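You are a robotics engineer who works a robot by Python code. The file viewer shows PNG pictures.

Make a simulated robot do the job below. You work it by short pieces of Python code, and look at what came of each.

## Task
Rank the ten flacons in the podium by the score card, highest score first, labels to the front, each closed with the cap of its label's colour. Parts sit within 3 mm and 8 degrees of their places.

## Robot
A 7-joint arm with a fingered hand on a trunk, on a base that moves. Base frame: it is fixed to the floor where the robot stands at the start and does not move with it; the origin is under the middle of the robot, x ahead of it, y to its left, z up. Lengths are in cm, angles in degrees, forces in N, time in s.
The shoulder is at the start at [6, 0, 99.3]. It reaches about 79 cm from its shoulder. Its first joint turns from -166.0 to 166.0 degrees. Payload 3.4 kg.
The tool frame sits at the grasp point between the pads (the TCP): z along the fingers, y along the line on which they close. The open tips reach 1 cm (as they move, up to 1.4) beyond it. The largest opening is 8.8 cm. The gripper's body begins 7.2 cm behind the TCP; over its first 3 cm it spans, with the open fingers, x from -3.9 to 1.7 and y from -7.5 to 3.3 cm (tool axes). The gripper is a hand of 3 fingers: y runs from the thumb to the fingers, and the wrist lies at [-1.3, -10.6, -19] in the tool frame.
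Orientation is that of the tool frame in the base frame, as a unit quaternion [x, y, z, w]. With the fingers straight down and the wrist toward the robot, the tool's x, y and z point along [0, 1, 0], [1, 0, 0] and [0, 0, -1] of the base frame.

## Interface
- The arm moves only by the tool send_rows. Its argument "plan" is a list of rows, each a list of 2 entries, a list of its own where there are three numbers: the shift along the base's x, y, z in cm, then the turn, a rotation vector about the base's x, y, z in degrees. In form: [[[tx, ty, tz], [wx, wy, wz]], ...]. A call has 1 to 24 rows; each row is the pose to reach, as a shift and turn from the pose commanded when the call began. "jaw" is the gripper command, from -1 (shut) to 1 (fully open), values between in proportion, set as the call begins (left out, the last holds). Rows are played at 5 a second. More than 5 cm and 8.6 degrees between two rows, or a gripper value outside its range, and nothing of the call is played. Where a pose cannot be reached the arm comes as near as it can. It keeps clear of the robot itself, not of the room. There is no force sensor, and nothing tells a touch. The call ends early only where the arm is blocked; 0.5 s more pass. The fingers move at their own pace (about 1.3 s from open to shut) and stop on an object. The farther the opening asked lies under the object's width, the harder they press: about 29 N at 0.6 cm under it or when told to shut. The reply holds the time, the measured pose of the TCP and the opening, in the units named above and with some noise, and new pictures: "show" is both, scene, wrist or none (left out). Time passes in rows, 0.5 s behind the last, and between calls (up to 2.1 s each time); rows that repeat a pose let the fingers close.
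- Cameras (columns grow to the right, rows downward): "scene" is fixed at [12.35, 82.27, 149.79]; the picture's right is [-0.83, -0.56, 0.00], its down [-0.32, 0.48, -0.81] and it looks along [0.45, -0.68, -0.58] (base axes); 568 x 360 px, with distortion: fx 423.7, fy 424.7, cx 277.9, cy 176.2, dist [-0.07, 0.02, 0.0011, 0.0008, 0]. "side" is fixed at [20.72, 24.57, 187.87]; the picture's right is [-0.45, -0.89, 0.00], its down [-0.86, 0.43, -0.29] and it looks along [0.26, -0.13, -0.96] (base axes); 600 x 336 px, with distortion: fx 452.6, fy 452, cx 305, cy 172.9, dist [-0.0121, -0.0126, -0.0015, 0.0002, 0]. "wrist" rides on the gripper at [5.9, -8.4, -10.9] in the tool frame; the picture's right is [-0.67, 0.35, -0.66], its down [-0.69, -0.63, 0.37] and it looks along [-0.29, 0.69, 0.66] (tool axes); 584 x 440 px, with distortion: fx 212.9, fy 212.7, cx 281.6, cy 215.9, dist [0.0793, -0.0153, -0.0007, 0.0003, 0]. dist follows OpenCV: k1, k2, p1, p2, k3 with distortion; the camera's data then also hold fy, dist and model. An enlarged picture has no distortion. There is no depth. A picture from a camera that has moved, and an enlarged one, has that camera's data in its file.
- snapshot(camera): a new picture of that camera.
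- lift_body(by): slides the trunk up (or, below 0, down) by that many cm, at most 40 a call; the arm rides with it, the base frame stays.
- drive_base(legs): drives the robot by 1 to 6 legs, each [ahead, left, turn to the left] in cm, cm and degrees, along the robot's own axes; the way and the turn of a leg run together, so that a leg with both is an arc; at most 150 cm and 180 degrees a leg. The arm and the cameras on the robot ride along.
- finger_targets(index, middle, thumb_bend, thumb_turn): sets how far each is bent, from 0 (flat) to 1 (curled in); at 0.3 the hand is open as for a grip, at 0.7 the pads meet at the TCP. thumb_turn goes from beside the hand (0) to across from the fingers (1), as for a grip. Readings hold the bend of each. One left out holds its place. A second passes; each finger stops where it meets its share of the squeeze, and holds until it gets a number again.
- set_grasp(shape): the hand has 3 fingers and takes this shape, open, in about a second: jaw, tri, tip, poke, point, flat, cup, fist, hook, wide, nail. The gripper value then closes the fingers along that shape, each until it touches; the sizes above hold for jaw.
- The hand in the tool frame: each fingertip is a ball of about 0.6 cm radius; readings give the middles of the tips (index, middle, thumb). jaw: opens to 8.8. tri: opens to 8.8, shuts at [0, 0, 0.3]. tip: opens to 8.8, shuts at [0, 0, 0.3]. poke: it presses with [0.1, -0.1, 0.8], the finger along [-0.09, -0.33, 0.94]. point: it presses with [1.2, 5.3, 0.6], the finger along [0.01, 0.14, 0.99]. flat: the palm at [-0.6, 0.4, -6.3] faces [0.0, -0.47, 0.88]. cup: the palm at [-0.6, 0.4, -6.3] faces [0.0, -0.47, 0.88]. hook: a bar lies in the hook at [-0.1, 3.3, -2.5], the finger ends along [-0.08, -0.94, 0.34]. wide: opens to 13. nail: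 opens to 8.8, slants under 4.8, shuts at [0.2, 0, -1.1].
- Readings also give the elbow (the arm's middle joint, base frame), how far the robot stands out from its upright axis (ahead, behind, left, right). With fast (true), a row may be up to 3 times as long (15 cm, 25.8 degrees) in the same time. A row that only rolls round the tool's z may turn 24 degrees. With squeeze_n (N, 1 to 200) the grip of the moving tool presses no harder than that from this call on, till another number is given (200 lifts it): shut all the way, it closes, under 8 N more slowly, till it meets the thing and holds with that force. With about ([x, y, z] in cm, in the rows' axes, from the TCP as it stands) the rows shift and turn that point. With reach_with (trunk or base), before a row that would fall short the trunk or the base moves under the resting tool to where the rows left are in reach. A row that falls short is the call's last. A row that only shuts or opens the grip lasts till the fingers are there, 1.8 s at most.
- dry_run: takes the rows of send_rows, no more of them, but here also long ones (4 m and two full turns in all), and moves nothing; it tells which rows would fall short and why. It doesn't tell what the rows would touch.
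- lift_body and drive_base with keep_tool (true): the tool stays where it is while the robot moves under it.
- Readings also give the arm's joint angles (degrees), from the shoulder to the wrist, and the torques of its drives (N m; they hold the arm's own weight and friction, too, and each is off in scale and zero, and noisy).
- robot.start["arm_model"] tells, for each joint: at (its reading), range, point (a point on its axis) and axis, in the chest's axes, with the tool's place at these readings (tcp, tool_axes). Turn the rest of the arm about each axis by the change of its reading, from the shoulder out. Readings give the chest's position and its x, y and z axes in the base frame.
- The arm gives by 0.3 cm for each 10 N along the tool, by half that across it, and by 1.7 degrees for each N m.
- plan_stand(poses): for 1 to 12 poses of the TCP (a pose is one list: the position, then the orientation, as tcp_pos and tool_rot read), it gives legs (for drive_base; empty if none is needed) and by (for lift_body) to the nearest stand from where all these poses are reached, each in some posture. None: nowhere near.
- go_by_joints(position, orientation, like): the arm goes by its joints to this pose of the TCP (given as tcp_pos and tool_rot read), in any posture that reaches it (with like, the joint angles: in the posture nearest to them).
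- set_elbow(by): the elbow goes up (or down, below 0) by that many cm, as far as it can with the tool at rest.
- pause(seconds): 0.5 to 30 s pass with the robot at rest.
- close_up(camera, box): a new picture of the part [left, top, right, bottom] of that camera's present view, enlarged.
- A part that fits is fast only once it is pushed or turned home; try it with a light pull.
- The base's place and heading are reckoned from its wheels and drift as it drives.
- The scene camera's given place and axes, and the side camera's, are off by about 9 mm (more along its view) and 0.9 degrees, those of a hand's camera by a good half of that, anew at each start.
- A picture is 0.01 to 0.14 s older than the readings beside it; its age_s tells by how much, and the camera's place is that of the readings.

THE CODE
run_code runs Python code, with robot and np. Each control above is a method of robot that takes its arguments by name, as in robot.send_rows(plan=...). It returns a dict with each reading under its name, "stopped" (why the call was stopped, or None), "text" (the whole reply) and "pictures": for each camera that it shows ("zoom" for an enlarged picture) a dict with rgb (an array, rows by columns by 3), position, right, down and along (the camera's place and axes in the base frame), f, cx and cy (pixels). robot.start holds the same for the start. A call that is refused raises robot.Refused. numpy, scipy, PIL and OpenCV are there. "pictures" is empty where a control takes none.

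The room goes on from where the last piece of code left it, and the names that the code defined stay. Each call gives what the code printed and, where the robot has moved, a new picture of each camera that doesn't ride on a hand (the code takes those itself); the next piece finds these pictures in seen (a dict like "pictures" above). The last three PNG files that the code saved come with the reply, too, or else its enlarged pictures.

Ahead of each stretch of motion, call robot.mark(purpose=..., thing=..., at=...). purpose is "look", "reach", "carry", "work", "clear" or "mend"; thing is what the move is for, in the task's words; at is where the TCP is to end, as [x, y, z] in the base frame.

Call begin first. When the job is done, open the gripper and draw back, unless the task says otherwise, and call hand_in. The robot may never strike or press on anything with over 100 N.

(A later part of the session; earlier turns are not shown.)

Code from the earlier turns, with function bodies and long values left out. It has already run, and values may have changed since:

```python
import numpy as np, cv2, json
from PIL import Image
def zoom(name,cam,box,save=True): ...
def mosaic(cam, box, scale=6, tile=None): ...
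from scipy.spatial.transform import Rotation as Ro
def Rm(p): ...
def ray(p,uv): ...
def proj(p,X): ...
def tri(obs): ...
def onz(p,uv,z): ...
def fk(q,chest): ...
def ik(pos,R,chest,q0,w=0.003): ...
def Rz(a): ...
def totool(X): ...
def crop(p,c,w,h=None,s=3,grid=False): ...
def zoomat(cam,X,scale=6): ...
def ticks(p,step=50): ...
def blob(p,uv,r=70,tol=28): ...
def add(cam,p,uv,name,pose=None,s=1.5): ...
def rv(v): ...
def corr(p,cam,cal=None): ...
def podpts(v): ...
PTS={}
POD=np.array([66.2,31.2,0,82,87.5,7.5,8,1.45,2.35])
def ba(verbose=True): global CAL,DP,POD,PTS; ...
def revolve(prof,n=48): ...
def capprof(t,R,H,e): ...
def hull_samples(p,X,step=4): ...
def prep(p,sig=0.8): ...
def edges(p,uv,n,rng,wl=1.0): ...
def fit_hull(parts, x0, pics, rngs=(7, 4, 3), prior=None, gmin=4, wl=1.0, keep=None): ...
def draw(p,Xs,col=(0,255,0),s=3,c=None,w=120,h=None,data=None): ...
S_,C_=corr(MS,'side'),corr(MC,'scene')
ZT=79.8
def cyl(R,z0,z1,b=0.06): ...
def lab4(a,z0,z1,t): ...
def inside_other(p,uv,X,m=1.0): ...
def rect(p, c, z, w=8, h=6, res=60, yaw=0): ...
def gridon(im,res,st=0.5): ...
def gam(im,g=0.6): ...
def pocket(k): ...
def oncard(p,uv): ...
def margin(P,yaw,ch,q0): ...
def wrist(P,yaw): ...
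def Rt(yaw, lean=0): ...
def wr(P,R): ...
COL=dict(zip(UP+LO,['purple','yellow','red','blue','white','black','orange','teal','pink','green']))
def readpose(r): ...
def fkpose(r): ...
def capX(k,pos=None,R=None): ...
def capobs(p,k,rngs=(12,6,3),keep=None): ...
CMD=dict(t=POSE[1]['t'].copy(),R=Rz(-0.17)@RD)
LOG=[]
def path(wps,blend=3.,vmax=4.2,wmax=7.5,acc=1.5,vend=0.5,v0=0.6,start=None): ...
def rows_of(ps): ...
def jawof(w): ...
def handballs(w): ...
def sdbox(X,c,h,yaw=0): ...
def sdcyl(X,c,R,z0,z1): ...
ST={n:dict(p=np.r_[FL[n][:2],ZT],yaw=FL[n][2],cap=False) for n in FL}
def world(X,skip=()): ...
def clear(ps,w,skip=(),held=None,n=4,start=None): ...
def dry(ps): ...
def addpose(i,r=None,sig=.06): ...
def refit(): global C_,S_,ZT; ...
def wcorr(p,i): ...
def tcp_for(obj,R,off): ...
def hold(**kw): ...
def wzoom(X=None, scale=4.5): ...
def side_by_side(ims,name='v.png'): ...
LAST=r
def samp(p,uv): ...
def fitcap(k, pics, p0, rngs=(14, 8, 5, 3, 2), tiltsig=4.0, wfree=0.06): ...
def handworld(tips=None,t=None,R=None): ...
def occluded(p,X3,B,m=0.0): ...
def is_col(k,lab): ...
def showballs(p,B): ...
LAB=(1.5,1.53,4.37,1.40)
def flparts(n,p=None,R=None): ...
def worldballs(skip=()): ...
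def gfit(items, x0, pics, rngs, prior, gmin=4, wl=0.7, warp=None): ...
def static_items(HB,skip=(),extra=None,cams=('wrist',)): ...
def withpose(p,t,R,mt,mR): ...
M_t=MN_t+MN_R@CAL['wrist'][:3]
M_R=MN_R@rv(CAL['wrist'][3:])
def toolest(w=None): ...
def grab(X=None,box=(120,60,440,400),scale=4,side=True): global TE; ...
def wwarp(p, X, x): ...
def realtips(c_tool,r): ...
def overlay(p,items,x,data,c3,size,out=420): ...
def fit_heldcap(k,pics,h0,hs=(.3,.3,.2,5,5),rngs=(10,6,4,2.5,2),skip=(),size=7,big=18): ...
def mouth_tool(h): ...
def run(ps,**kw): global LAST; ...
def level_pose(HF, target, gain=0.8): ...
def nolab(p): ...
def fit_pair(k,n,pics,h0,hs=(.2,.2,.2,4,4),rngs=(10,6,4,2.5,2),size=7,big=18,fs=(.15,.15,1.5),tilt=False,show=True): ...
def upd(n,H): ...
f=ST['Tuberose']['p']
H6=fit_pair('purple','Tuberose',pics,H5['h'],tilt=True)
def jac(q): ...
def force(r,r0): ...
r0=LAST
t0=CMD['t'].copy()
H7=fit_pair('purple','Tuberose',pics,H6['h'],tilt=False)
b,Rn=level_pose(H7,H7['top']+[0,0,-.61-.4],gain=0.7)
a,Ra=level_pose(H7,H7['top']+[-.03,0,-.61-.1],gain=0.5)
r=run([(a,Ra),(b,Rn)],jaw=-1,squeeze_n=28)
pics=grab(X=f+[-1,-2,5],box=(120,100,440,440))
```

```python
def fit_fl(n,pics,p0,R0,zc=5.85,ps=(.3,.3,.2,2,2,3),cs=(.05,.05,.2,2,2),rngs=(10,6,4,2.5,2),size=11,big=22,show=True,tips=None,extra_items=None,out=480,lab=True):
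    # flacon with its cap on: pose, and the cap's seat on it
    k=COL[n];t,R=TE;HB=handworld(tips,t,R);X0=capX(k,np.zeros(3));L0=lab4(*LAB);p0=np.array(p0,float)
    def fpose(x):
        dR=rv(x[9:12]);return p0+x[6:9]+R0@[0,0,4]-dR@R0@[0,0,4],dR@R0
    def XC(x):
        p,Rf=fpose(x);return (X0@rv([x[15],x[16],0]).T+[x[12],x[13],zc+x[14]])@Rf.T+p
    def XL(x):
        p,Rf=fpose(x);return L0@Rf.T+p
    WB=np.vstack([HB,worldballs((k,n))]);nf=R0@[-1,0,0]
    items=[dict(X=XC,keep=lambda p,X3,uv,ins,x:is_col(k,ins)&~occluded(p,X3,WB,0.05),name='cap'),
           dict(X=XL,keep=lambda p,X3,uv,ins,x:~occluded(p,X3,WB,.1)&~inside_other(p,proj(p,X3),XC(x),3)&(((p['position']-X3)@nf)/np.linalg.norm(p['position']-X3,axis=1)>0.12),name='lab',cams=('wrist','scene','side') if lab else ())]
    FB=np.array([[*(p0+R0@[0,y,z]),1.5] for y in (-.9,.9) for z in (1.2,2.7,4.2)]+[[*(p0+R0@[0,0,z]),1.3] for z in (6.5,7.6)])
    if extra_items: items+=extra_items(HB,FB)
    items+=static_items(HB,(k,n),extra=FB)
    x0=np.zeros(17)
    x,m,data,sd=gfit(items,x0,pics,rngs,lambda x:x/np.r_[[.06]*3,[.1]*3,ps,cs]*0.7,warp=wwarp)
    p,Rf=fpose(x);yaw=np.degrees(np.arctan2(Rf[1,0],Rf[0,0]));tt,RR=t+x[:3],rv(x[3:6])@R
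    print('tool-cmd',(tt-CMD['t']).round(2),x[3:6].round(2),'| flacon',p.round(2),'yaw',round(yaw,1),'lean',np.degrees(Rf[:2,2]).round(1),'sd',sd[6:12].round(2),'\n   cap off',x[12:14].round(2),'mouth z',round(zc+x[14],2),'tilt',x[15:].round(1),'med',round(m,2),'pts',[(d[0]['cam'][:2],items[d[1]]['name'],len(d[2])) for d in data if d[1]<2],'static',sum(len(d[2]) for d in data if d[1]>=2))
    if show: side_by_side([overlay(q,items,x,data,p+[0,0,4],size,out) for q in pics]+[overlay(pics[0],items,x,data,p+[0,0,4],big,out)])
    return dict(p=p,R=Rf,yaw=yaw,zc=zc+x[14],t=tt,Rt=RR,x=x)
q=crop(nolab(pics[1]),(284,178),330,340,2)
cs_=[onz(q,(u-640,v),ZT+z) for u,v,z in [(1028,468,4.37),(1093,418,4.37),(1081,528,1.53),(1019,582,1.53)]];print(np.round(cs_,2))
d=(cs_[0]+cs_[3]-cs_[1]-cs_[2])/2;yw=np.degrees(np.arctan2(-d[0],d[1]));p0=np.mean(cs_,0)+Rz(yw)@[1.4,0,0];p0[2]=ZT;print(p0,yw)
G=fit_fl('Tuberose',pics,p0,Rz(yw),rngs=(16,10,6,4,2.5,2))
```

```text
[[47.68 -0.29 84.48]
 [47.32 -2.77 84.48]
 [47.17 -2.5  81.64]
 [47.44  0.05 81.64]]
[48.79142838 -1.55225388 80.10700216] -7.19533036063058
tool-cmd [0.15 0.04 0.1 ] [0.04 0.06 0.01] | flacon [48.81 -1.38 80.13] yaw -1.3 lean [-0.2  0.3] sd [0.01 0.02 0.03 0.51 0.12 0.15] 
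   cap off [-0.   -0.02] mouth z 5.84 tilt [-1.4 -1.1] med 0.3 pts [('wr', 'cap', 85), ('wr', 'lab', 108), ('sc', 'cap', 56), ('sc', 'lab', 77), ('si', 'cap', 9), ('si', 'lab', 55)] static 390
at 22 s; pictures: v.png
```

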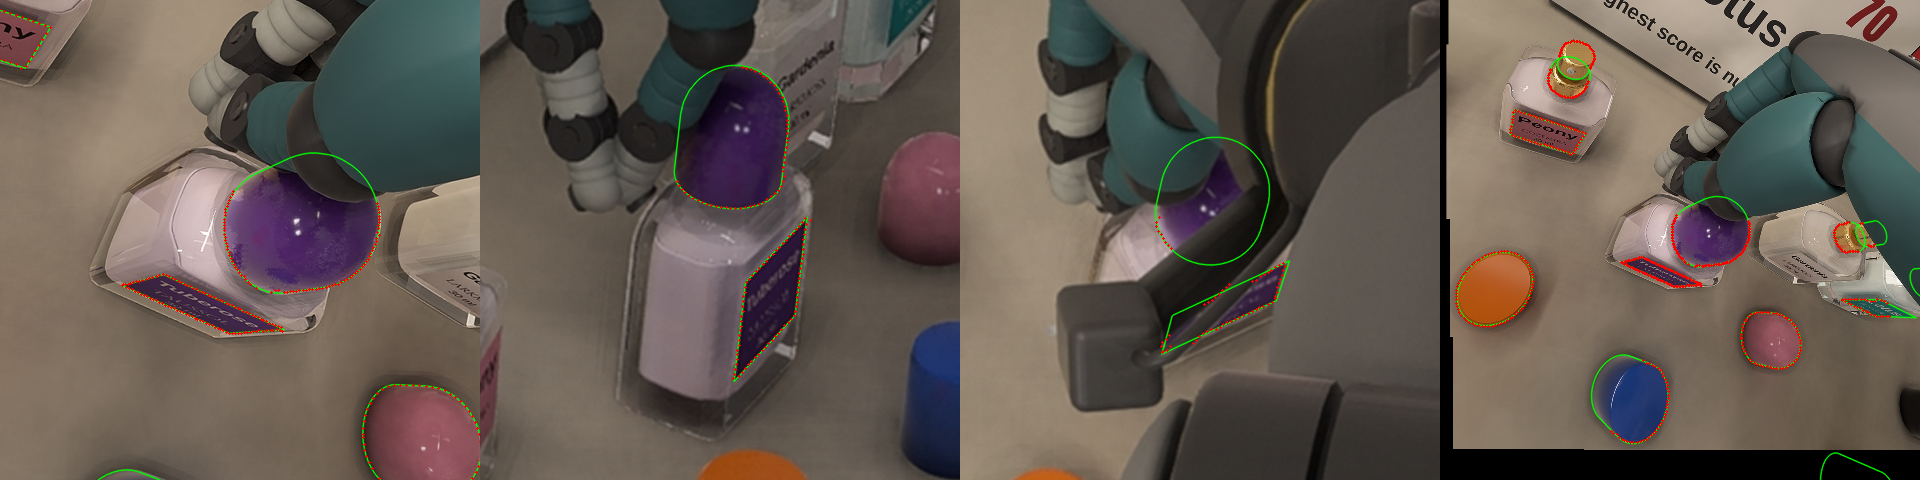

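```python
n='Tuberose';ST[n].update(p=np.r_[G['p'][:2],ZT],yaw=G['yaw'],cap=True);f=ST[n]['p']
OFF=np.array([0.15,0.0,0.08])
R=Rt(G['yaw'])
top=tcp_for(f+[0,0,9.04],R,[-.13,.1,.3])-OFF
robot.mark(purpose='work',thing='press the purple cap home',at=(top-[0,0,.9]).round(2).tolist())
ps=path([(CMD['t']+[.2,.2,4.0],Ro.from_matrix([CMD['R'],R]).mean().as_matrix(),1.2),(top+[0,0,1.1],R,.8),(top+[0,0,.35],R)],vmax=2,acc=.8,vend=.3)
r0=run(ps,squeeze_n=15)
pics=grab(X=f+[0,0,5.5]);G=fit_fl(n,pics,f,Rz(G['yaw']))
```

```text
+ {"joints allow a turn about the tool's z of": [20.0, -190.0]}
5 rows t 23.9 cmd [48.56 -1.25 89.72] read-cmd [-0.    0.02  0.13] fk-cmd [0.08 0.02 0.07] rot [-0.05 -0.36 -0.02] w 0.0 tips [[0.38, -0.2, 0.17], [-0.9, 0.3, 0.31], [-0.17, 0.15, 0.13]] 
   q [17.1, 13.4, -23.9, 135.0, 88.4, 27.2, -118.2] tau [0.17, -3.86, -0.84, -3.45, 0.14, 0.09, 0.03] cz 108.24
tool-cmd [0.06 0.   0.05] [0.09 0.09 0.06] | flacon [48.82 -1.37 80.13] yaw -1.2 lean [-0.4  0.2] sd [0.01 0.01 0.03 0.39 0.13 0.18] 
   cap off [ 0.01 -0.03] mouth z 5.84 tilt [-2.2 -1. ] med 0.22 pts [('wr', 'cap', 85), ('wr', 'lab', 100), ('sc', 'cap', 75), ('sc', 'lab', 77), ('si', 'cap', 44), ('si', 'lab', 76)] static 370
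at 26 s; pictures: scene, side, v.png
```

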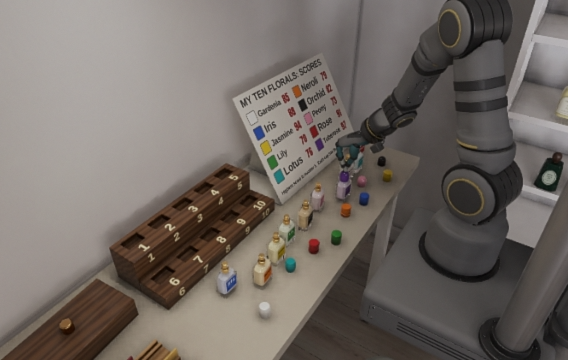

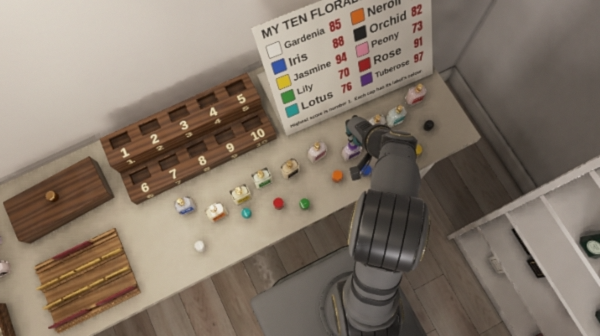

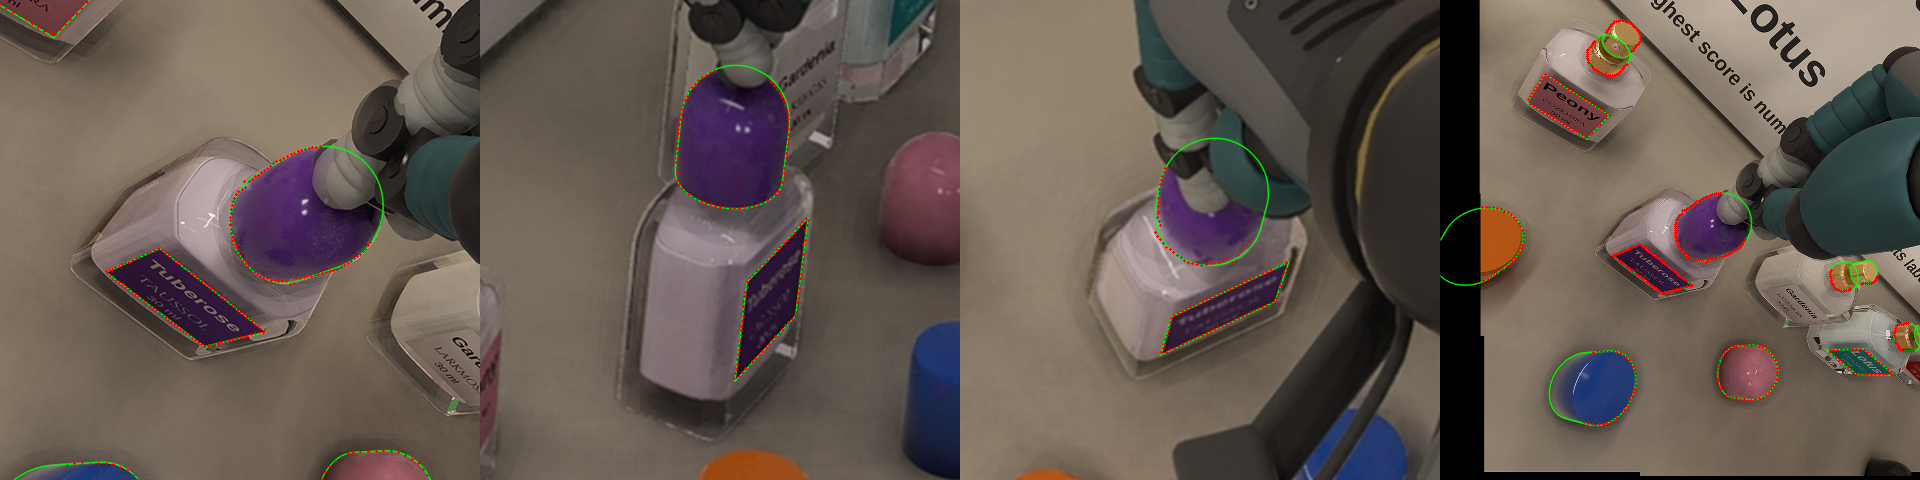

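```python
r0=hold(jaw=jawof(0.4))
w=withpose(wzoom([0,0,0.5],6),*toolest(),M_t,M_R);s=corr(zoomat('scene',CMD['t']),'scene');sd=corr(zoomat('side',CMD['t']),'side')
t_,R_=toolest();B=np.array([[*(t_+R_@np.array(p)),.6] for p in LAST['fingertips']]+[[0,0,0,1]]*4)
side_by_side([showballs(w,B),showballs(crop(s,proj(s,t_),140,140,3),B),showballs(crop(sd,proj(sd,t_),140,140,3),B)],'v2.png')
```

```text
+ {"joints allow a turn about the tool's z of": [20.0, -190.0]}
1 rows t 27.1 cmd [48.56 -1.25 89.72] read-cmd [-0.    0.01  0.12] fk-cmd [ 0.13 -0.05  0.11] rot [-0.12 -0.39 -0.15] w 0.56 tips [[0.49, 0.76, 0.33], [-0.95, 0.84, 0.29], [-0.04, -0.81, 0.21]] 
   q [17.1, 13.4, -23.9, 134.9, 88.4, 27.1, -118.1] tau [0.18, -4.14, -0.84, -3.27, 0.15, 0.15, 0.0] cz 108.24
at 27 s; pictures: scene, side, v2.png
```

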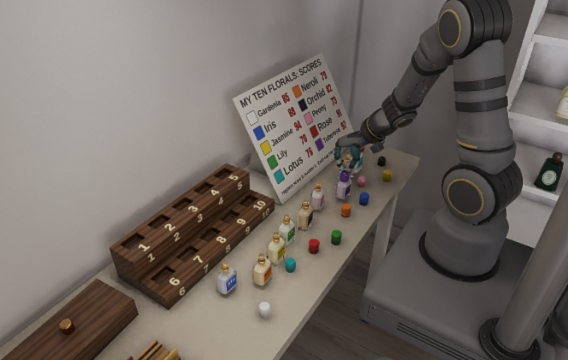

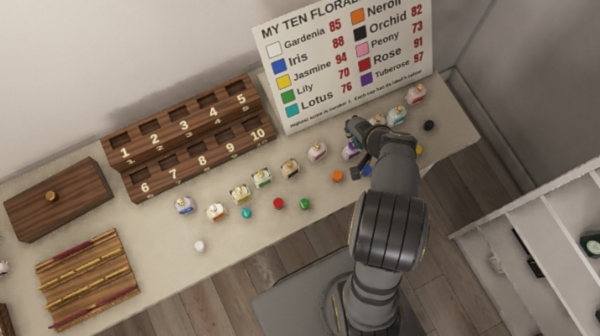

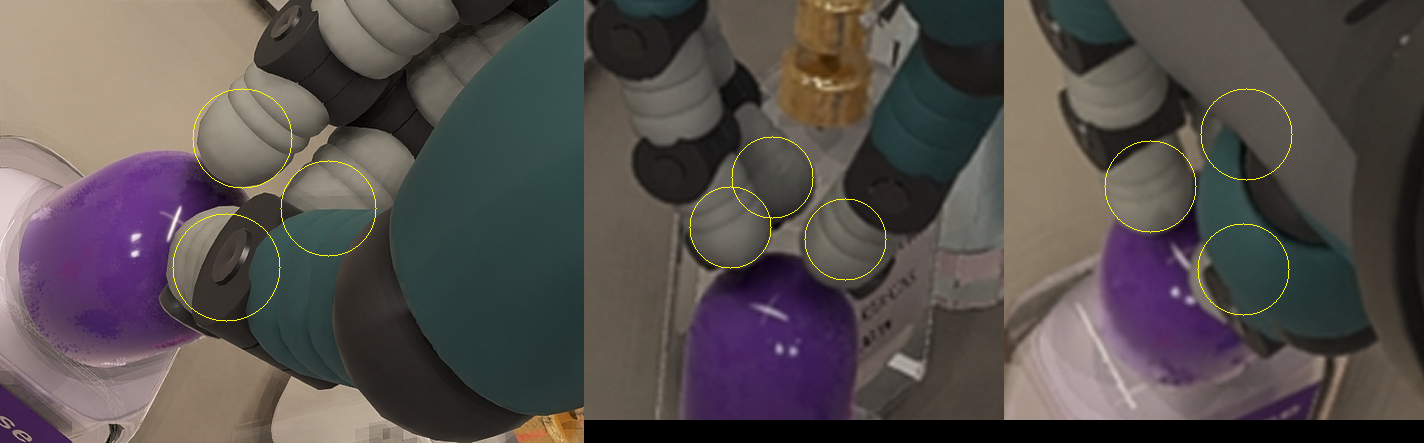

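```python
t0=CMD['t']+[.04,.12,0]
r=run([(t0+[0,0,-z],CMD['R']) for z in (.3,.6,.9,1.2)],squeeze_n=25);print('F',force(r,r0))
pics=grab(X=f+[0,0,5.5]);G=fit_fl(n,pics,f,Rz(G['yaw']))
```

```text
+ {"joints allow a turn about the tool's z of": [20.0, -190.0]}
4 rows t 28.4 cmd [48.6  -1.13 88.52] read-cmd [ 0.22 -0.13  0.51] fk-cmd [ 0.15 -0.18  0.49] rot [-0.25 -0.39 -0.25] w 0.69 tips [[0.49, 0.74, 0.39], [-0.89, 0.82, 0.12], [-0.04, -0.81, 0.21]] 
   q [17.3, 15.3, -23.2, 134.7, 92.4, 27.1, -121.6] tau [-0.39, -0.26, 0.29, 1.33, -0.7, -0.54, -0.02] cz 108.24
F 13.1
tool-cmd [ 0.24 -0.05  0.54] [0.08 0.03 0.  ] | flacon [48.82 -1.36 80.13] yaw -1.2 lean [-0.4  0.2] sd [0.01 0.01 0.03 0.37 0.13 0.17] 
   cap off [-0.01 -0.03] mouth z 5.85 tilt [-2.1 -0. ] med 0.22 pts [('wr', 'cap', 73), ('wr', 'lab', 104), ('sc', 'cap', 60), ('sc', 'lab', 78), ('si', 'cap', 34), ('si', 'lab', 76)] static 444
at 28 s; pictures: scene, side, v.png
```

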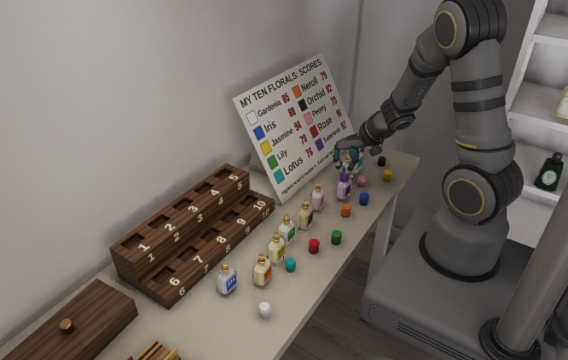

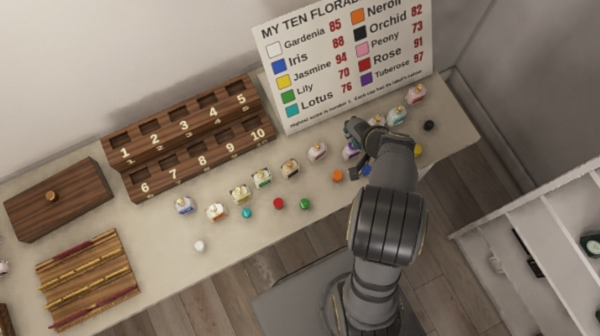

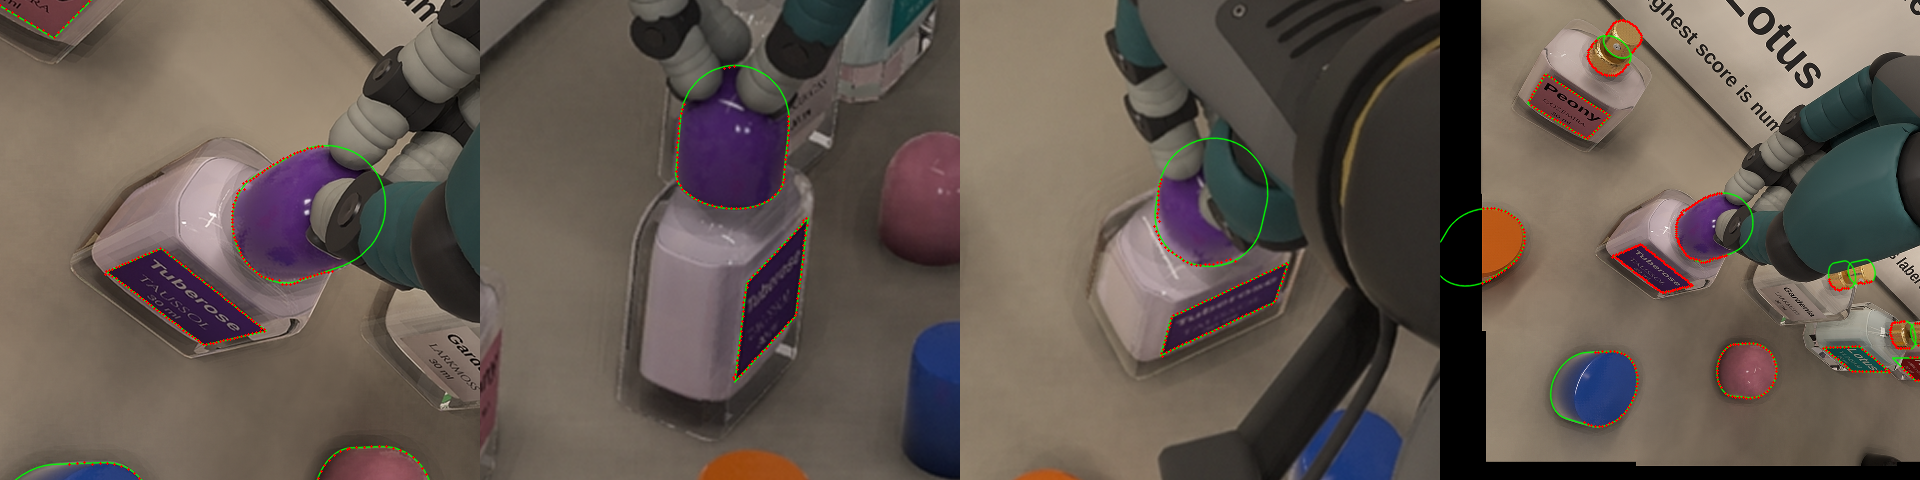

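```python
t0=CMD['t'].copy()
r=run([(t0+[-.05,0,-.35],CMD['R']),(t0+[-.1,0,-.7],CMD['R'])]);print('F',force(r,r0))
pics=grab(X=f+[0,0,5.5]);G=fit_fl(n,pics,f,Rz(G['yaw']))
```

```text
+ {"joints allow a turn about the tool's z of": [20.0, -190.0]}
2 rows t 29.2 cmd [48.5  -1.13 87.82] read-cmd [ 0.3  -0.13  1.19] fk-cmd [ 0.2  -0.06  1.21] rot [-0.23 -0.79 -0.3 ] w 0.69 tips [[0.49, 0.74, 0.39], [-0.89, 0.82, 0.12], [-0.04, -0.81, 0.21]] 
   q [17.5, 15.6, -23.2, 134.7, 93.5, 27.5, -122.7] tau [0.0, 4.08, 0.21, 5.19, -1.41, -1.66, -0.23] cz 108.28
F 26.6
tool-cmd [ 0.32 -0.05  1.22] [0.07 0.12 0.07] | flacon [48.81 -1.36 80.12] yaw -1.2 lean [-0.4  0.2] sd [0.01 0.01 0.03 0.37 0.13 0.17] 
   cap off [-0.   -0.03] mouth z 5.85 tilt [-2.2 -0.1] med 0.21 pts [('wr', 'cap', 72), ('wr', 'lab', 104), ('sc', 'cap', 58), ('sc', 'lab', 77), ('si', 'cap', 35), ('si', 'lab', 76)] static 443
at 29 s; pictures: scene, side, v.png
```

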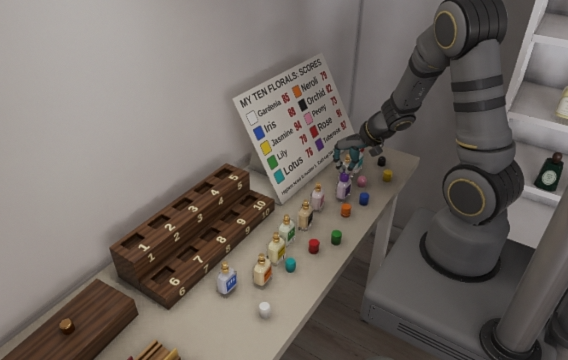

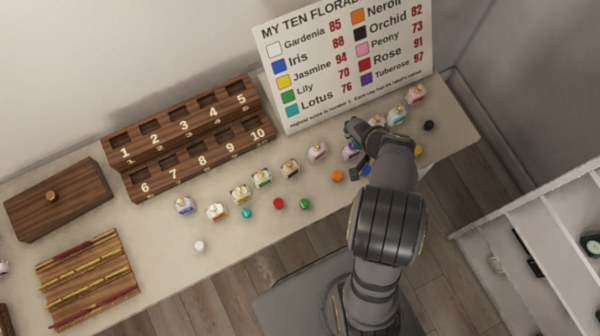

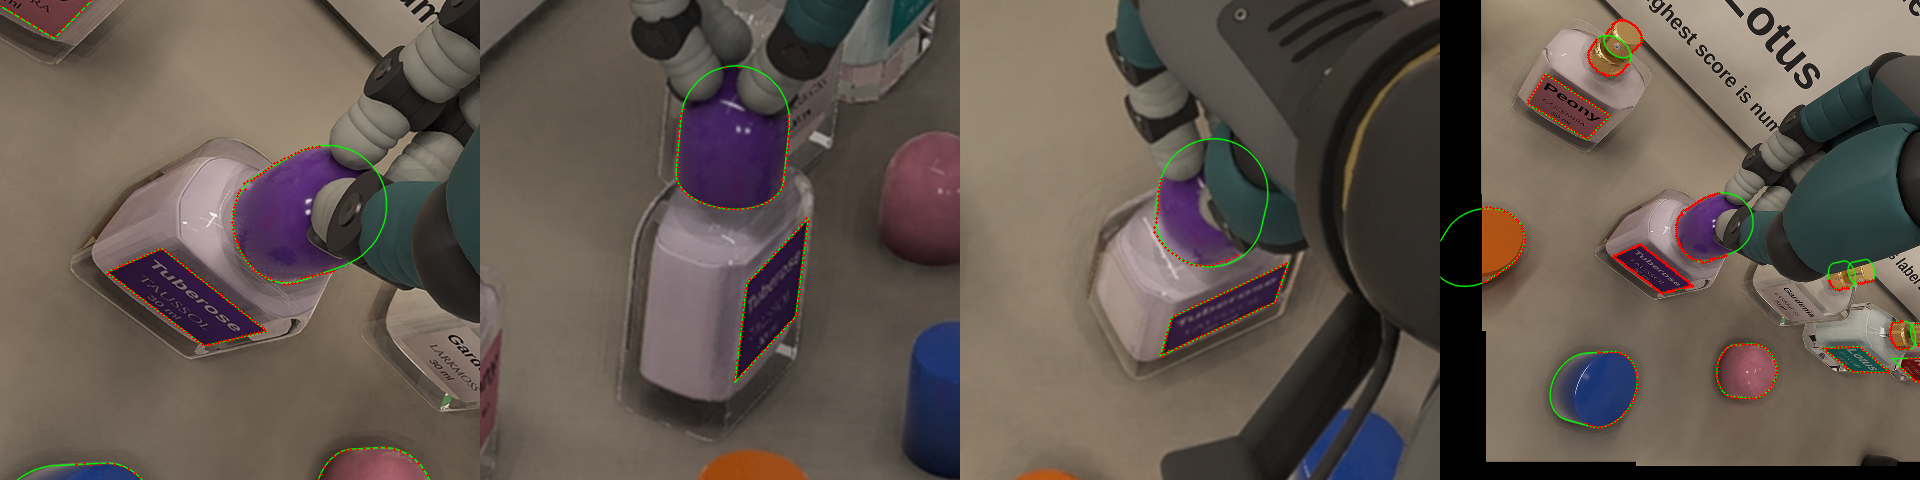

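```python
R=Rt(G['yaw']);OFF=np.array([0.08,0.0,0.05])
g=tcp_for(f+[0,0,4.1],R,[-.12,-.05,0])-OFF
robot.mark(purpose='reach',thing='Tuberose flacon',at=g.round(2).tolist())
t0=CMD['t'].copy();up=np.r_[g[:2],t0[2]+1.6]
r=run([((t0+up)/2,R),(up,R)])
ps=[(up+(g-up)*u,R) for u in (.03,.2,.5,.8,1)]
print(clear(ps,4.8,[n]))
r=run(ps,jaw=jawof(4.8))
if not r['stopped']:
    r=hold(jaw=-1,squeeze_n=12)
    pics=grab(X=f+[0,0,4.5]);G=fit_fl(n,pics,f,Rz(G['yaw']),cs=(.03,.03,.05,2,2))
    print('in hand',((G['p']+G['R']@[0,0,4]-G['t'])@G['Rt']).round(2))
```

```text
+ {"joints allow a turn about the tool's z of": [20.0, -190.0]}
2 rows t 30.2 cmd [48.78 -1.26 89.42] read-cmd [-0.05 -0.15 -0.12] fk-cmd [ 0.03 -0.1  -0.08] rot [-0.01  0.05 -0.22] w 0.52 tips [[0.51, 0.66, 0.21], [-0.95, 0.83, 0.2], [0.02, -0.43, 0.12]] 
   q [17.2, 14.7, -23.5, 134.2, 89.0, 27.1, -118.3] tau [0.18, -4.39, -0.97, -3.49, 0.09, 0.13, 0.04] cz 108.21
[(1.22, 'blue', 4, 39), (3.0, 'table', 4, 11), (3.91, 'Peony', 4, 6), (4.07, 'orange', 4, 39)]
  + {"joints allow a turn about the tool's z of": [360.0, -190.0]}
5 rows t 31.8 cmd [48.78 -1.26 84.16] read-cmd [ 0.24 -0.02 -0.09] fk-cmd [ 0.21 -0.14 -0.07] rot [-0.07  0.07 -0.14] w 4.65 tips [[0.54, 3.04, 0.25], [-0.9, 3.05, 0.28], [-0.06, -2.98, 0.33]] 
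   q [18.6, 26.5, -21.6, 132.8, 109.0, 31.0, -137.4] tau [0.17, -4.74, -1.39, -2.85, 0.18, 0.26, -0.05] cz 108.23
  + {"joints allow a turn about the tool's z of": [360.0, -190.0]}
1 rows t 33.5 cmd [48.78 -1.26 84.16] read-cmd [ 0.22 -0.   -0.09] fk-cmd [ 0.15 -0.1  -0.1 ] rot [ 0.01  0.11 -0.25] w 2.07 tips [[0.45, 1.61, 0.26], [-0.93, 1.64, 0.27], [-0.05, -1.72, 0.3]] 
   q [18.6, 26.5, -21.6, 132.9, 109.1, 31.0, -137.4] tau [0.16, -5.39, -1.42, -2.56, 0.11, 0.23, 0.01] cz 108.23
tool-cmd [ 0.22 -0.06 -0.07] [0.06 0.1  0.02] | flacon [48.92 -1.34 80.14] yaw -2.2 lean [0.1 0.2] sd [0.02 0.01 0.03 0.36 0.19 0.46] 
   cap off [0.05 0.01] mouth z 5.87 tilt [-0.7 -3.7] med 0.22 pts [('wr', 'cap', 67), ('wr', 'lab', 65), ('sc', 'cap', 57), ('sc', 'lab', 46), ('si', 'cap', 26), ('si', 'lab', 28)] static 434
in hand [-0.   -0.08 -0.06]
at 33 s; pictures: scene, side, v.png
```

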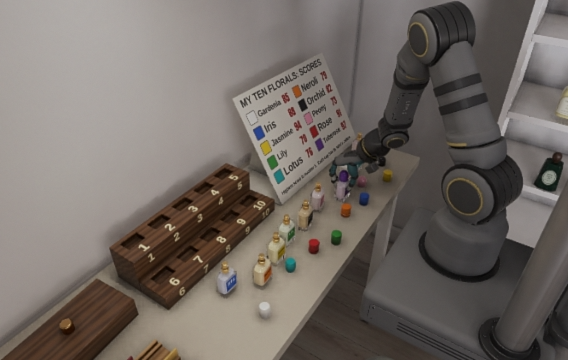

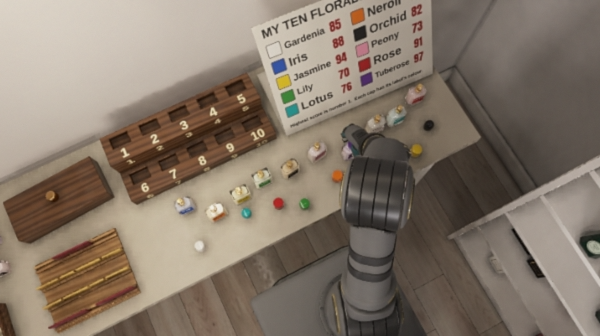

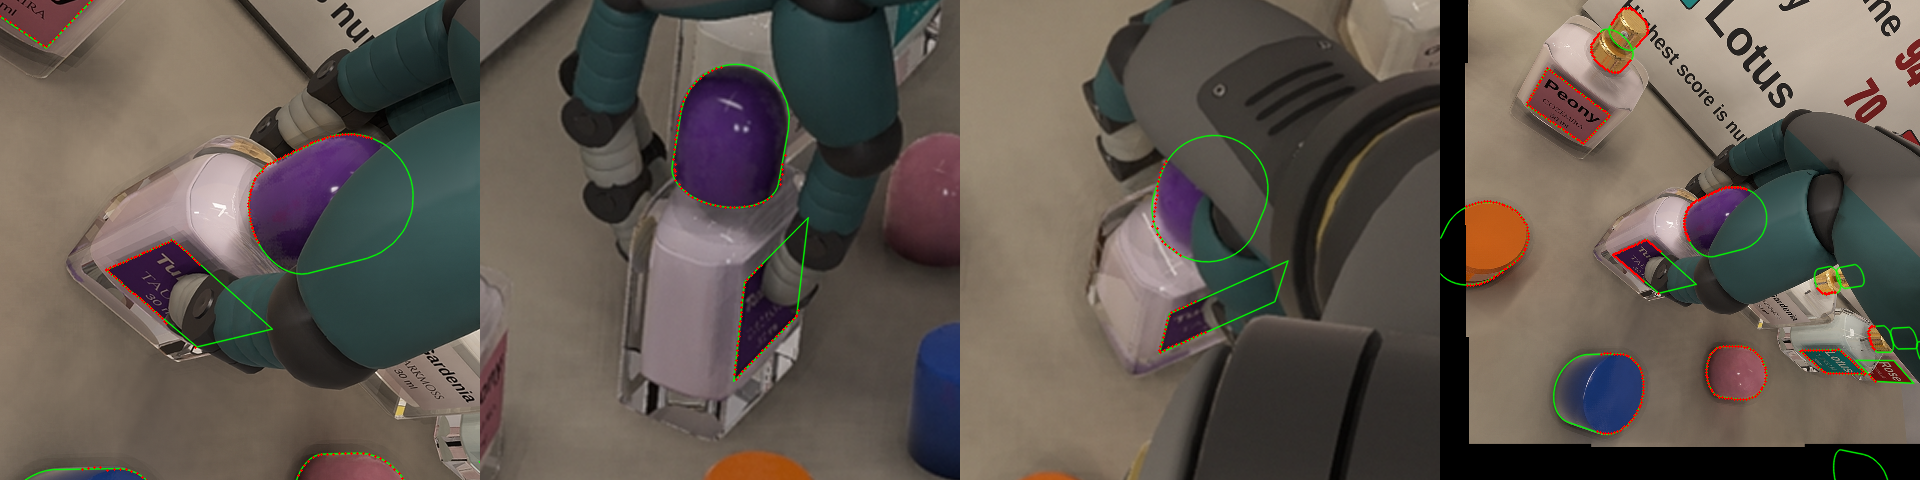

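```python
def digit_obs(w,HB,FB):
    out=[];res=40
    for k in range(1,11):
        c=pocket(k)+[-3.2,0,0]
        pts=np.array([c+[a,b,0] for a in (-1.3,0,1.3) for b in (-1.3,0,1.3)])
        if np.linalg.norm(c-CMD['t'])>20 or ((pts-w['position'])@w['along']).min()<4: continue
        uv=proj(w,pts);h_,w_=w['rgb'].shape[:2]
        if (uv<12).any() or (uv[:,0]>w_-12).any() or (uv[:,1]>h_-12).any(): continue
        if occluded(w,pts,np.vstack([HB,FB,worldballs()]),0.0).sum()>1: continue
        g=lambda im:cv2.GaussianBlur(cv2.cvtColor(im,cv2.COLOR_RGB2GRAY).astype(np.float32),(0,0),1.2)
        T=g(rect(S_,c,c[2],2.6,2.6,res));I=g(rect(w,c,c[2],3.8,3.8,res))
        m=cv2.matchTemplate(I,T,cv2.TM_CCOEFF_NORMED);j,i=np.unravel_index(m.argmax(),m.shape)
        if m.max()<0.88 or not(0<i<m.shape[1]-1 and 0<j<m.shape[0]-1): continue
        sub=lambda a,b,c:0.5*(a-c)/(a-2*b+c)
        du=(i+sub(*m[j,i-1:i+2])-(m.shape[1]-1)/2)/res;dv=(j+sub(*m[j-1:j+2,i])-(m.shape[0]-1)/2)/res
        out.append((k,c,proj(w,c+[-dv,-du,0])))
    return out
def fit_fl(n,pics,p0,R0,zc=5.85,ps=(.3,.3,.2,2,2,3),cs=(.05,.05,.2,2,2),rngs=(10,6,4,2.5,2),size=11,big=22,show=True,tips=None,out=480,lab=True,pk=None,zc3=4,inhand=None):
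    k=COL[n];t,R=TE;HB=handworld(tips,t,R);X0=capX(k,np.zeros(3));L0=lab4(*LAB);p0=np.array(p0,float)
    def fpose(x):
        dR=rv(x[9:12]);return p0+x[6:9]+R0@[0,0,4]-dR@R0@[0,0,4],dR@R0
    def XC(x):
        p,Rf=fpose(x);return (X0@rv([x[15],x[16],0]).T+[x[12],x[13],zc+x[14]])@Rf.T+p
    def XL(x):
        p,Rf=fpose(x);return L0@Rf.T+p
    WB=np.vstack([HB,worldballs((k,n))]);nf=R0@[-1,0,0]
    items=[dict(X=XC,keep=lambda p,X3,uv,ins,x:is_col(k,ins)&~occluded(p,X3,WB,0.05),name='cap'),
           dict(X=XL,keep=lambda p,X3,uv,ins,x:~occluded(p,X3,WB,.1)&~inside_other(p,proj(p,X3),XC(x),3)&(((p['position']-X3)@nf)/np.linalg.norm(p['position']-X3,axis=1)>0.12),name='lab',cams=('wrist','scene','side') if lab else ())]
    FB=np.array([[*(p0+R0@[0,y,z]),1.5] for y in (-.9,.9) for z in (1.2,2.7,4.2)]+[[*(p0+R0@[0,0,z]),1.3] for z in (6.5,7.6)])
    items+=static_items(HB,(k,n),extra=FB)
    w=pics[0];DO=digit_obs(w,HB,FB) if pk else []
    def prior(x):
        o=[x/np.r_[[.06]*3,[.1]*3,ps,cs]*0.7]
        for _,c,uv in DO: o+=[(proj(w,wwarp(w,c,x))-uv)/1.5]*12
        return np.concatenate(o)
    x,m,data,sd=gfit(items,np.zeros(17),pics,rngs,prior,warp=wwarp)
    p,Rf=fpose(x);yaw=np.degrees(np.arctan2(Rf[1,0],Rf[0,0]));tt,RR=t+x[:3],rv(x[3:6])@R
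    print('tool-cmd',(tt-CMD['t']).round(2),x[3:6].round(2),'| flacon',p.round(2),'yaw',round(yaw,1),'lean',np.degrees(Rf[:2,2]).round(1),'sd',sd[6:12].round(2),'in hand',((p+Rf@[0,0,4]-tt)@RR).round(2),'\n   cap off',x[12:14].round(2),'mouth z',round(zc+x[14],2),'tilt',x[15:].round(1),'med',round(m,2),'pts',[(d[0]['cam'][:2],items[d[1]]['name'],len(d[2])) for d in data if d[1]<2],'static',sum(len(d[2]) for d in data if d[1]>=2),'digits',[(a,(proj(w,wwarp(w,c,x))-uv).round(1).tolist()) for a,c,uv in DO])
    base=lambda x:np.array([[a*1.35,b*2.1,0] for a,b in ((1,1),(1,-1),(-1,-1),(-1,1))])@fpose(x)[1].T+fpose(x)[0]
    its=items+[dict(X=base)]
    if pk:
        print('   base - pocket top',(p-pocket(pk)).round(2));its.append(dict(X=lambda x:np.array([[a*1.62,b*2.37,0] for a,b in ((1,1),(1,-1),(-1,-1),(-1,1))])@Rz(POD[2]).T+pocket(pk)))
    if show: side_by_side([overlay(q,its,x,data,p+[0,0,zc3],size,out) for q in pics]+[overlay(pics[0],its,x,data,p+[0,0,4],big,out)])
    return dict(p=p,R=Rf,yaw=yaw,zc=zc+x[14],t=tt,Rt=RR,x=x)
def inhand(G): return (G['p']-G['t'])@G['Rt'],G['Rt'].T@G['R']
def pose_for(G,p,yaw,off=np.zeros(3)):
    hp,hR=inhand(G);R=Rz(yaw)@hR.T;return np.asarray(p)-R@hp-off,R
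def heldballs(G):
    hp,hR=inhand(G);return np.array([[*(hp+hR@[a,b,z]),.5] for a in (-.85,.85) for b in (-1.6,0,1.6) for z in (.5,2.5,4.7)])
def predict(G):
    hp,hR=inhand(G);return TE[0]+TE[1]@hp,TE[1]@hR
print(POD.round(2),[pocket(k).round(2).tolist() for k in (1,5,6,10)])
Image.fromarray(np.vstack([np.hstack([gridon(gam(rect(p,pocket(k)+[-1.5,0,0],pocket(k)[2],6,8,40,POD[2])),40) for k in (1,3,5,6,8,10)]) for p in (S_,C_)])).save('r.png')
G0=G
g,Rp=pose_for(G,pocket(1)+[0,0,.6],POD[2])
ps=path([(CMD['t']+[0,0,11],CMD['R'],5),(g+[-1,-2,2.2],Rp,3),(g,Rp)])
d=dry(ps);print(len(ps),d,clear(ps[2:],2.7,[n],held=heldballs(G),start=dict(t=ps[1][0],R=ps[1][1])))
```

```text
[66.06 32.03  0.01 83.56 88.92  7.4   7.84  1.45  2.29] [[73.9, 46.83, 88.92], [73.9, 17.22, 88.92], [66.06, 46.83, 83.56], [66.06, 17.22, 83.56]]
18 every row is in reach [(0.6, 'podup', 15, 84), (2.29, 'wall', 15, 15), (3.18, 'Peony', 2, 99), (4.03, 'blue', 0, 84)]
at 33 s; pictures: scene, side, r.png
```

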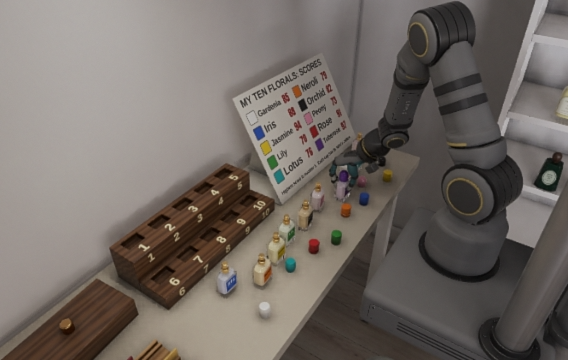

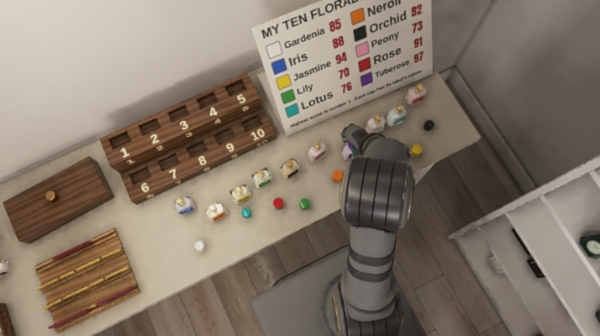

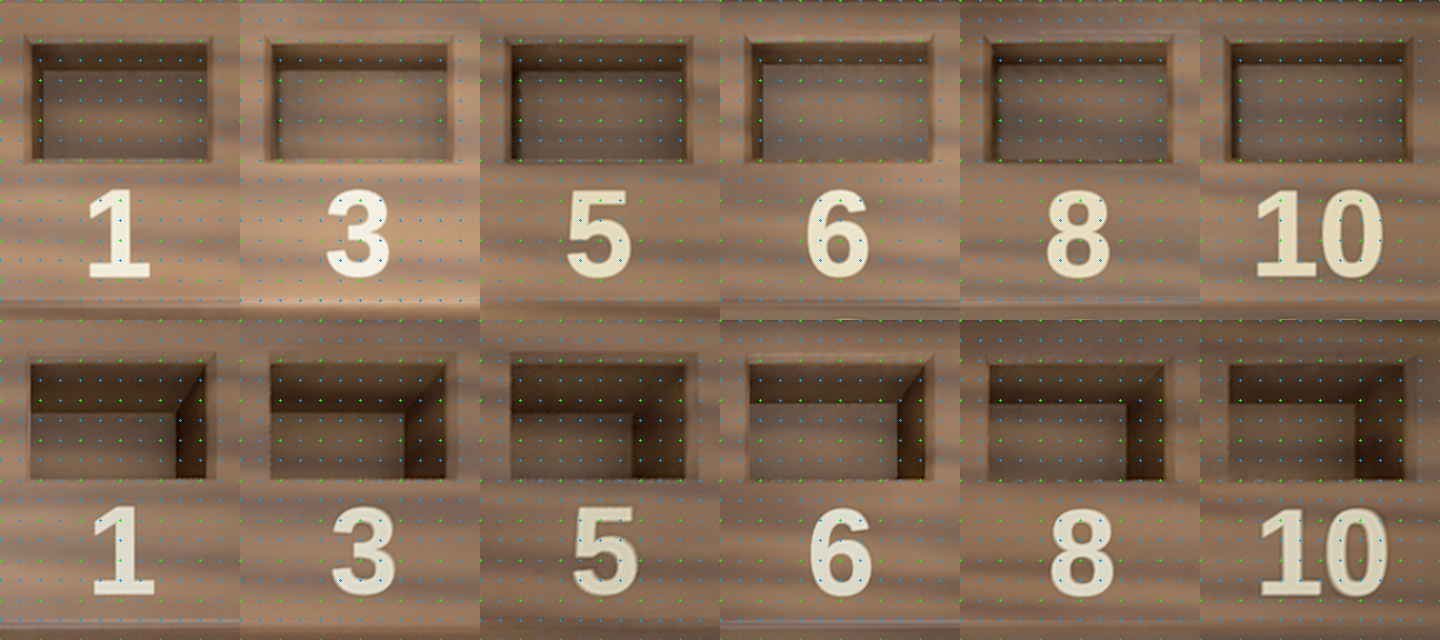

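```python
POD[3]+=0.11;POD[4]+=0.11;PTS.update(podpts(POD))
g,Rp=pose_for(G,pocket(1)+[0,0,.55],POD[2])
robot.mark(purpose='carry',thing='Tuberose flacon to place 1',at=(g-[0,0,1.9]).round(2).tolist())
ps=path([(CMD['t']+[0,0,11],CMD['R'],5),(g+[-1,-2,2.2],Rp,3),(g,Rp)])
r=run(ps)
pics=grab(X=pocket(1)+[0,0,3.5],box=(100,60,440,420))
G=fit_fl(n,pics,*predict(G0),cs=(.03,.03,.05,2,2),pk=1,zc3=3)
```

```text
+ {"joints allow a turn about the tool's z of": [10.0, -50.0]}
18 rows t 37.6 cmd [73.98 46.83 93.52] read-cmd [ 0.01  0.06 -0.04] fk-cmd [ 0.11 -0.01 -0.01] rot [ 0.05 -0.06 -0.23] w 2.05 tips [[0.45, 1.55, 0.34], [-1.04, 1.65, 0.31], [-0.09, -1.85, 0.23]] 
   q [-45.0, 66.1, -35.5, 43.0, 15.7, 43.7, 29.3] tau [0.27, -9.52, -3.53, -4.51, -0.1, -0.52, 0.03] cz 108.27
tool-cmd [ 0.17  0.08 -0.06] [ 0.29 -0.06  0.08] | flacon [74.02 46.83 89.53] yaw 0.7 lean [0.4 0.1] sd [0.02 0.01 0.02 0.27 0.21 0.27] in hand [-0.07 -0.09 -0.06] 
   cap off [ 0.11 -0.  ] mouth z 5.88 tilt [-2.2 -7.1] med 0.11 pts [('wr', 'cap', 70), ('wr', 'lab', 64), ('sc', 'cap', 28), ('sc', 'lab', 88), ('si', 'lab', 18)] static 0 digits [(1, [-0.2, -0.1]), (2, [-0.0, -0.1])]
   base - pocket top [0.13 0.   0.5 ]
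at 38 s; pictures: scene, side, v.png
```

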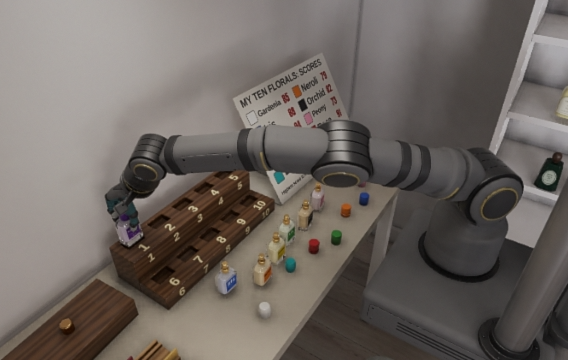

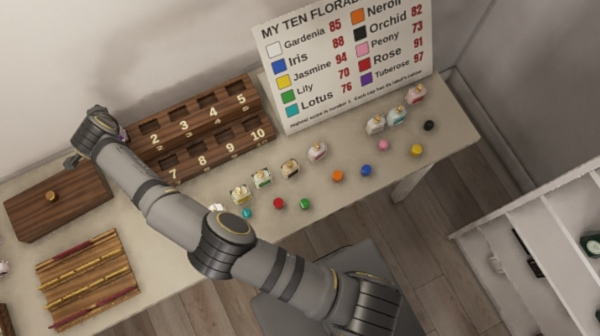

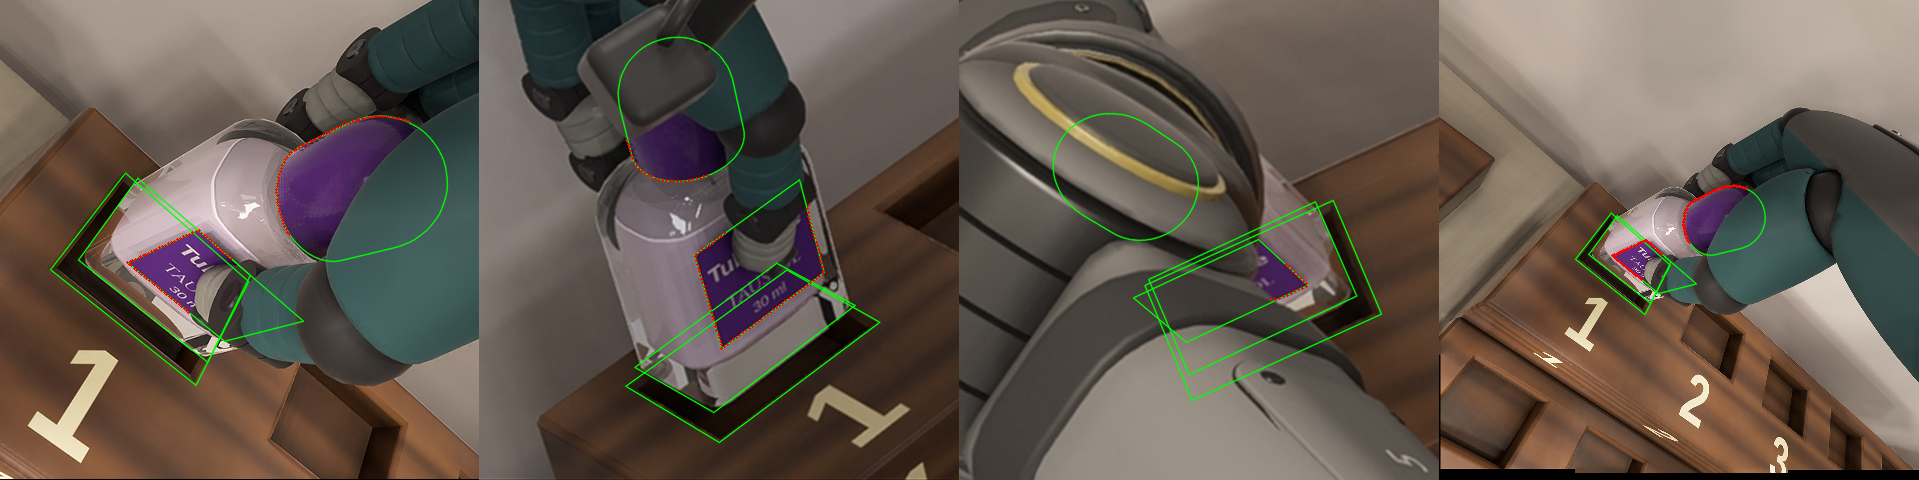

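```python
def insert(G,k,over=0.03):
    off=G['t']-CMD['t'];dRo=G['Rt']@CMD['R'].T
    a,Ra=pose_for(G,pocket(k)+[0,0,.3],POD[2],off);b,_=pose_for(G,pocket(k)+[0,0,-1.35-over],POD[2],off);Ra=dRo.T@Ra
    return [(a,Ra)]+[(a+(b-a)*u,Ra) for u in (.25,.55,.82,1)]
r0=LAST
r=run(insert(G,1));print('F',force(r,r0))
G1=G
pics=grab(X=pocket(1)+[0,0,2.5],box=(100,60,440,420))
G=fit_fl(n,pics,*predict(G1),cs=(.03,.03,.05,2,2),pk=1,zc3=3)
```

```text
+ {"joints allow a turn about the tool's z of": [20.0, -60.0]}
5 rows t 38.9 cmd [73.83 46.82 91.64] read-cmd [0.12 0.05 0.04] fk-cmd [0.18 0.01 0.14] rot [ 0.22 -0.22  0.04] w 2.04 tips [[0.45, 1.55, 0.34], [-1.04, 1.65, 0.31], [-0.09, -1.85, 0.23]] 
   q [-45.9, 66.9, -35.6, 45.5, 15.6, 40.4, 30.5] tau [0.12, -8.72, -3.44, -3.75, -0.13, -0.45, 0.05] cz 108.28
F 1.3
tool-cmd [0.2  0.14 0.01] [ 0.2  -0.28  0.04] | flacon [73.96 46.87 87.72] yaw 0.2 lean [-0.4  0.3] sd [0.02 0.01 0.02 0.27 0.28 0.28] in hand [-0.08 -0.1  -0.07] 
   cap off [0.08 0.01] mouth z 5.91 tilt [-2.3 -7.2] med 0.11 pts [('wr', 'cap', 68), ('wr', 'lab', 64), ('sc', 'cap', 22), ('sc', 'lab', 87), ('si', 'lab', 12)] static 0 digits [(1, [-0.4, -0.2]), (2, [0.1, -0.1])]
   base - pocket top [ 0.06  0.04 -1.31]
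at 39 s; pictures: scene, side, v.png
```

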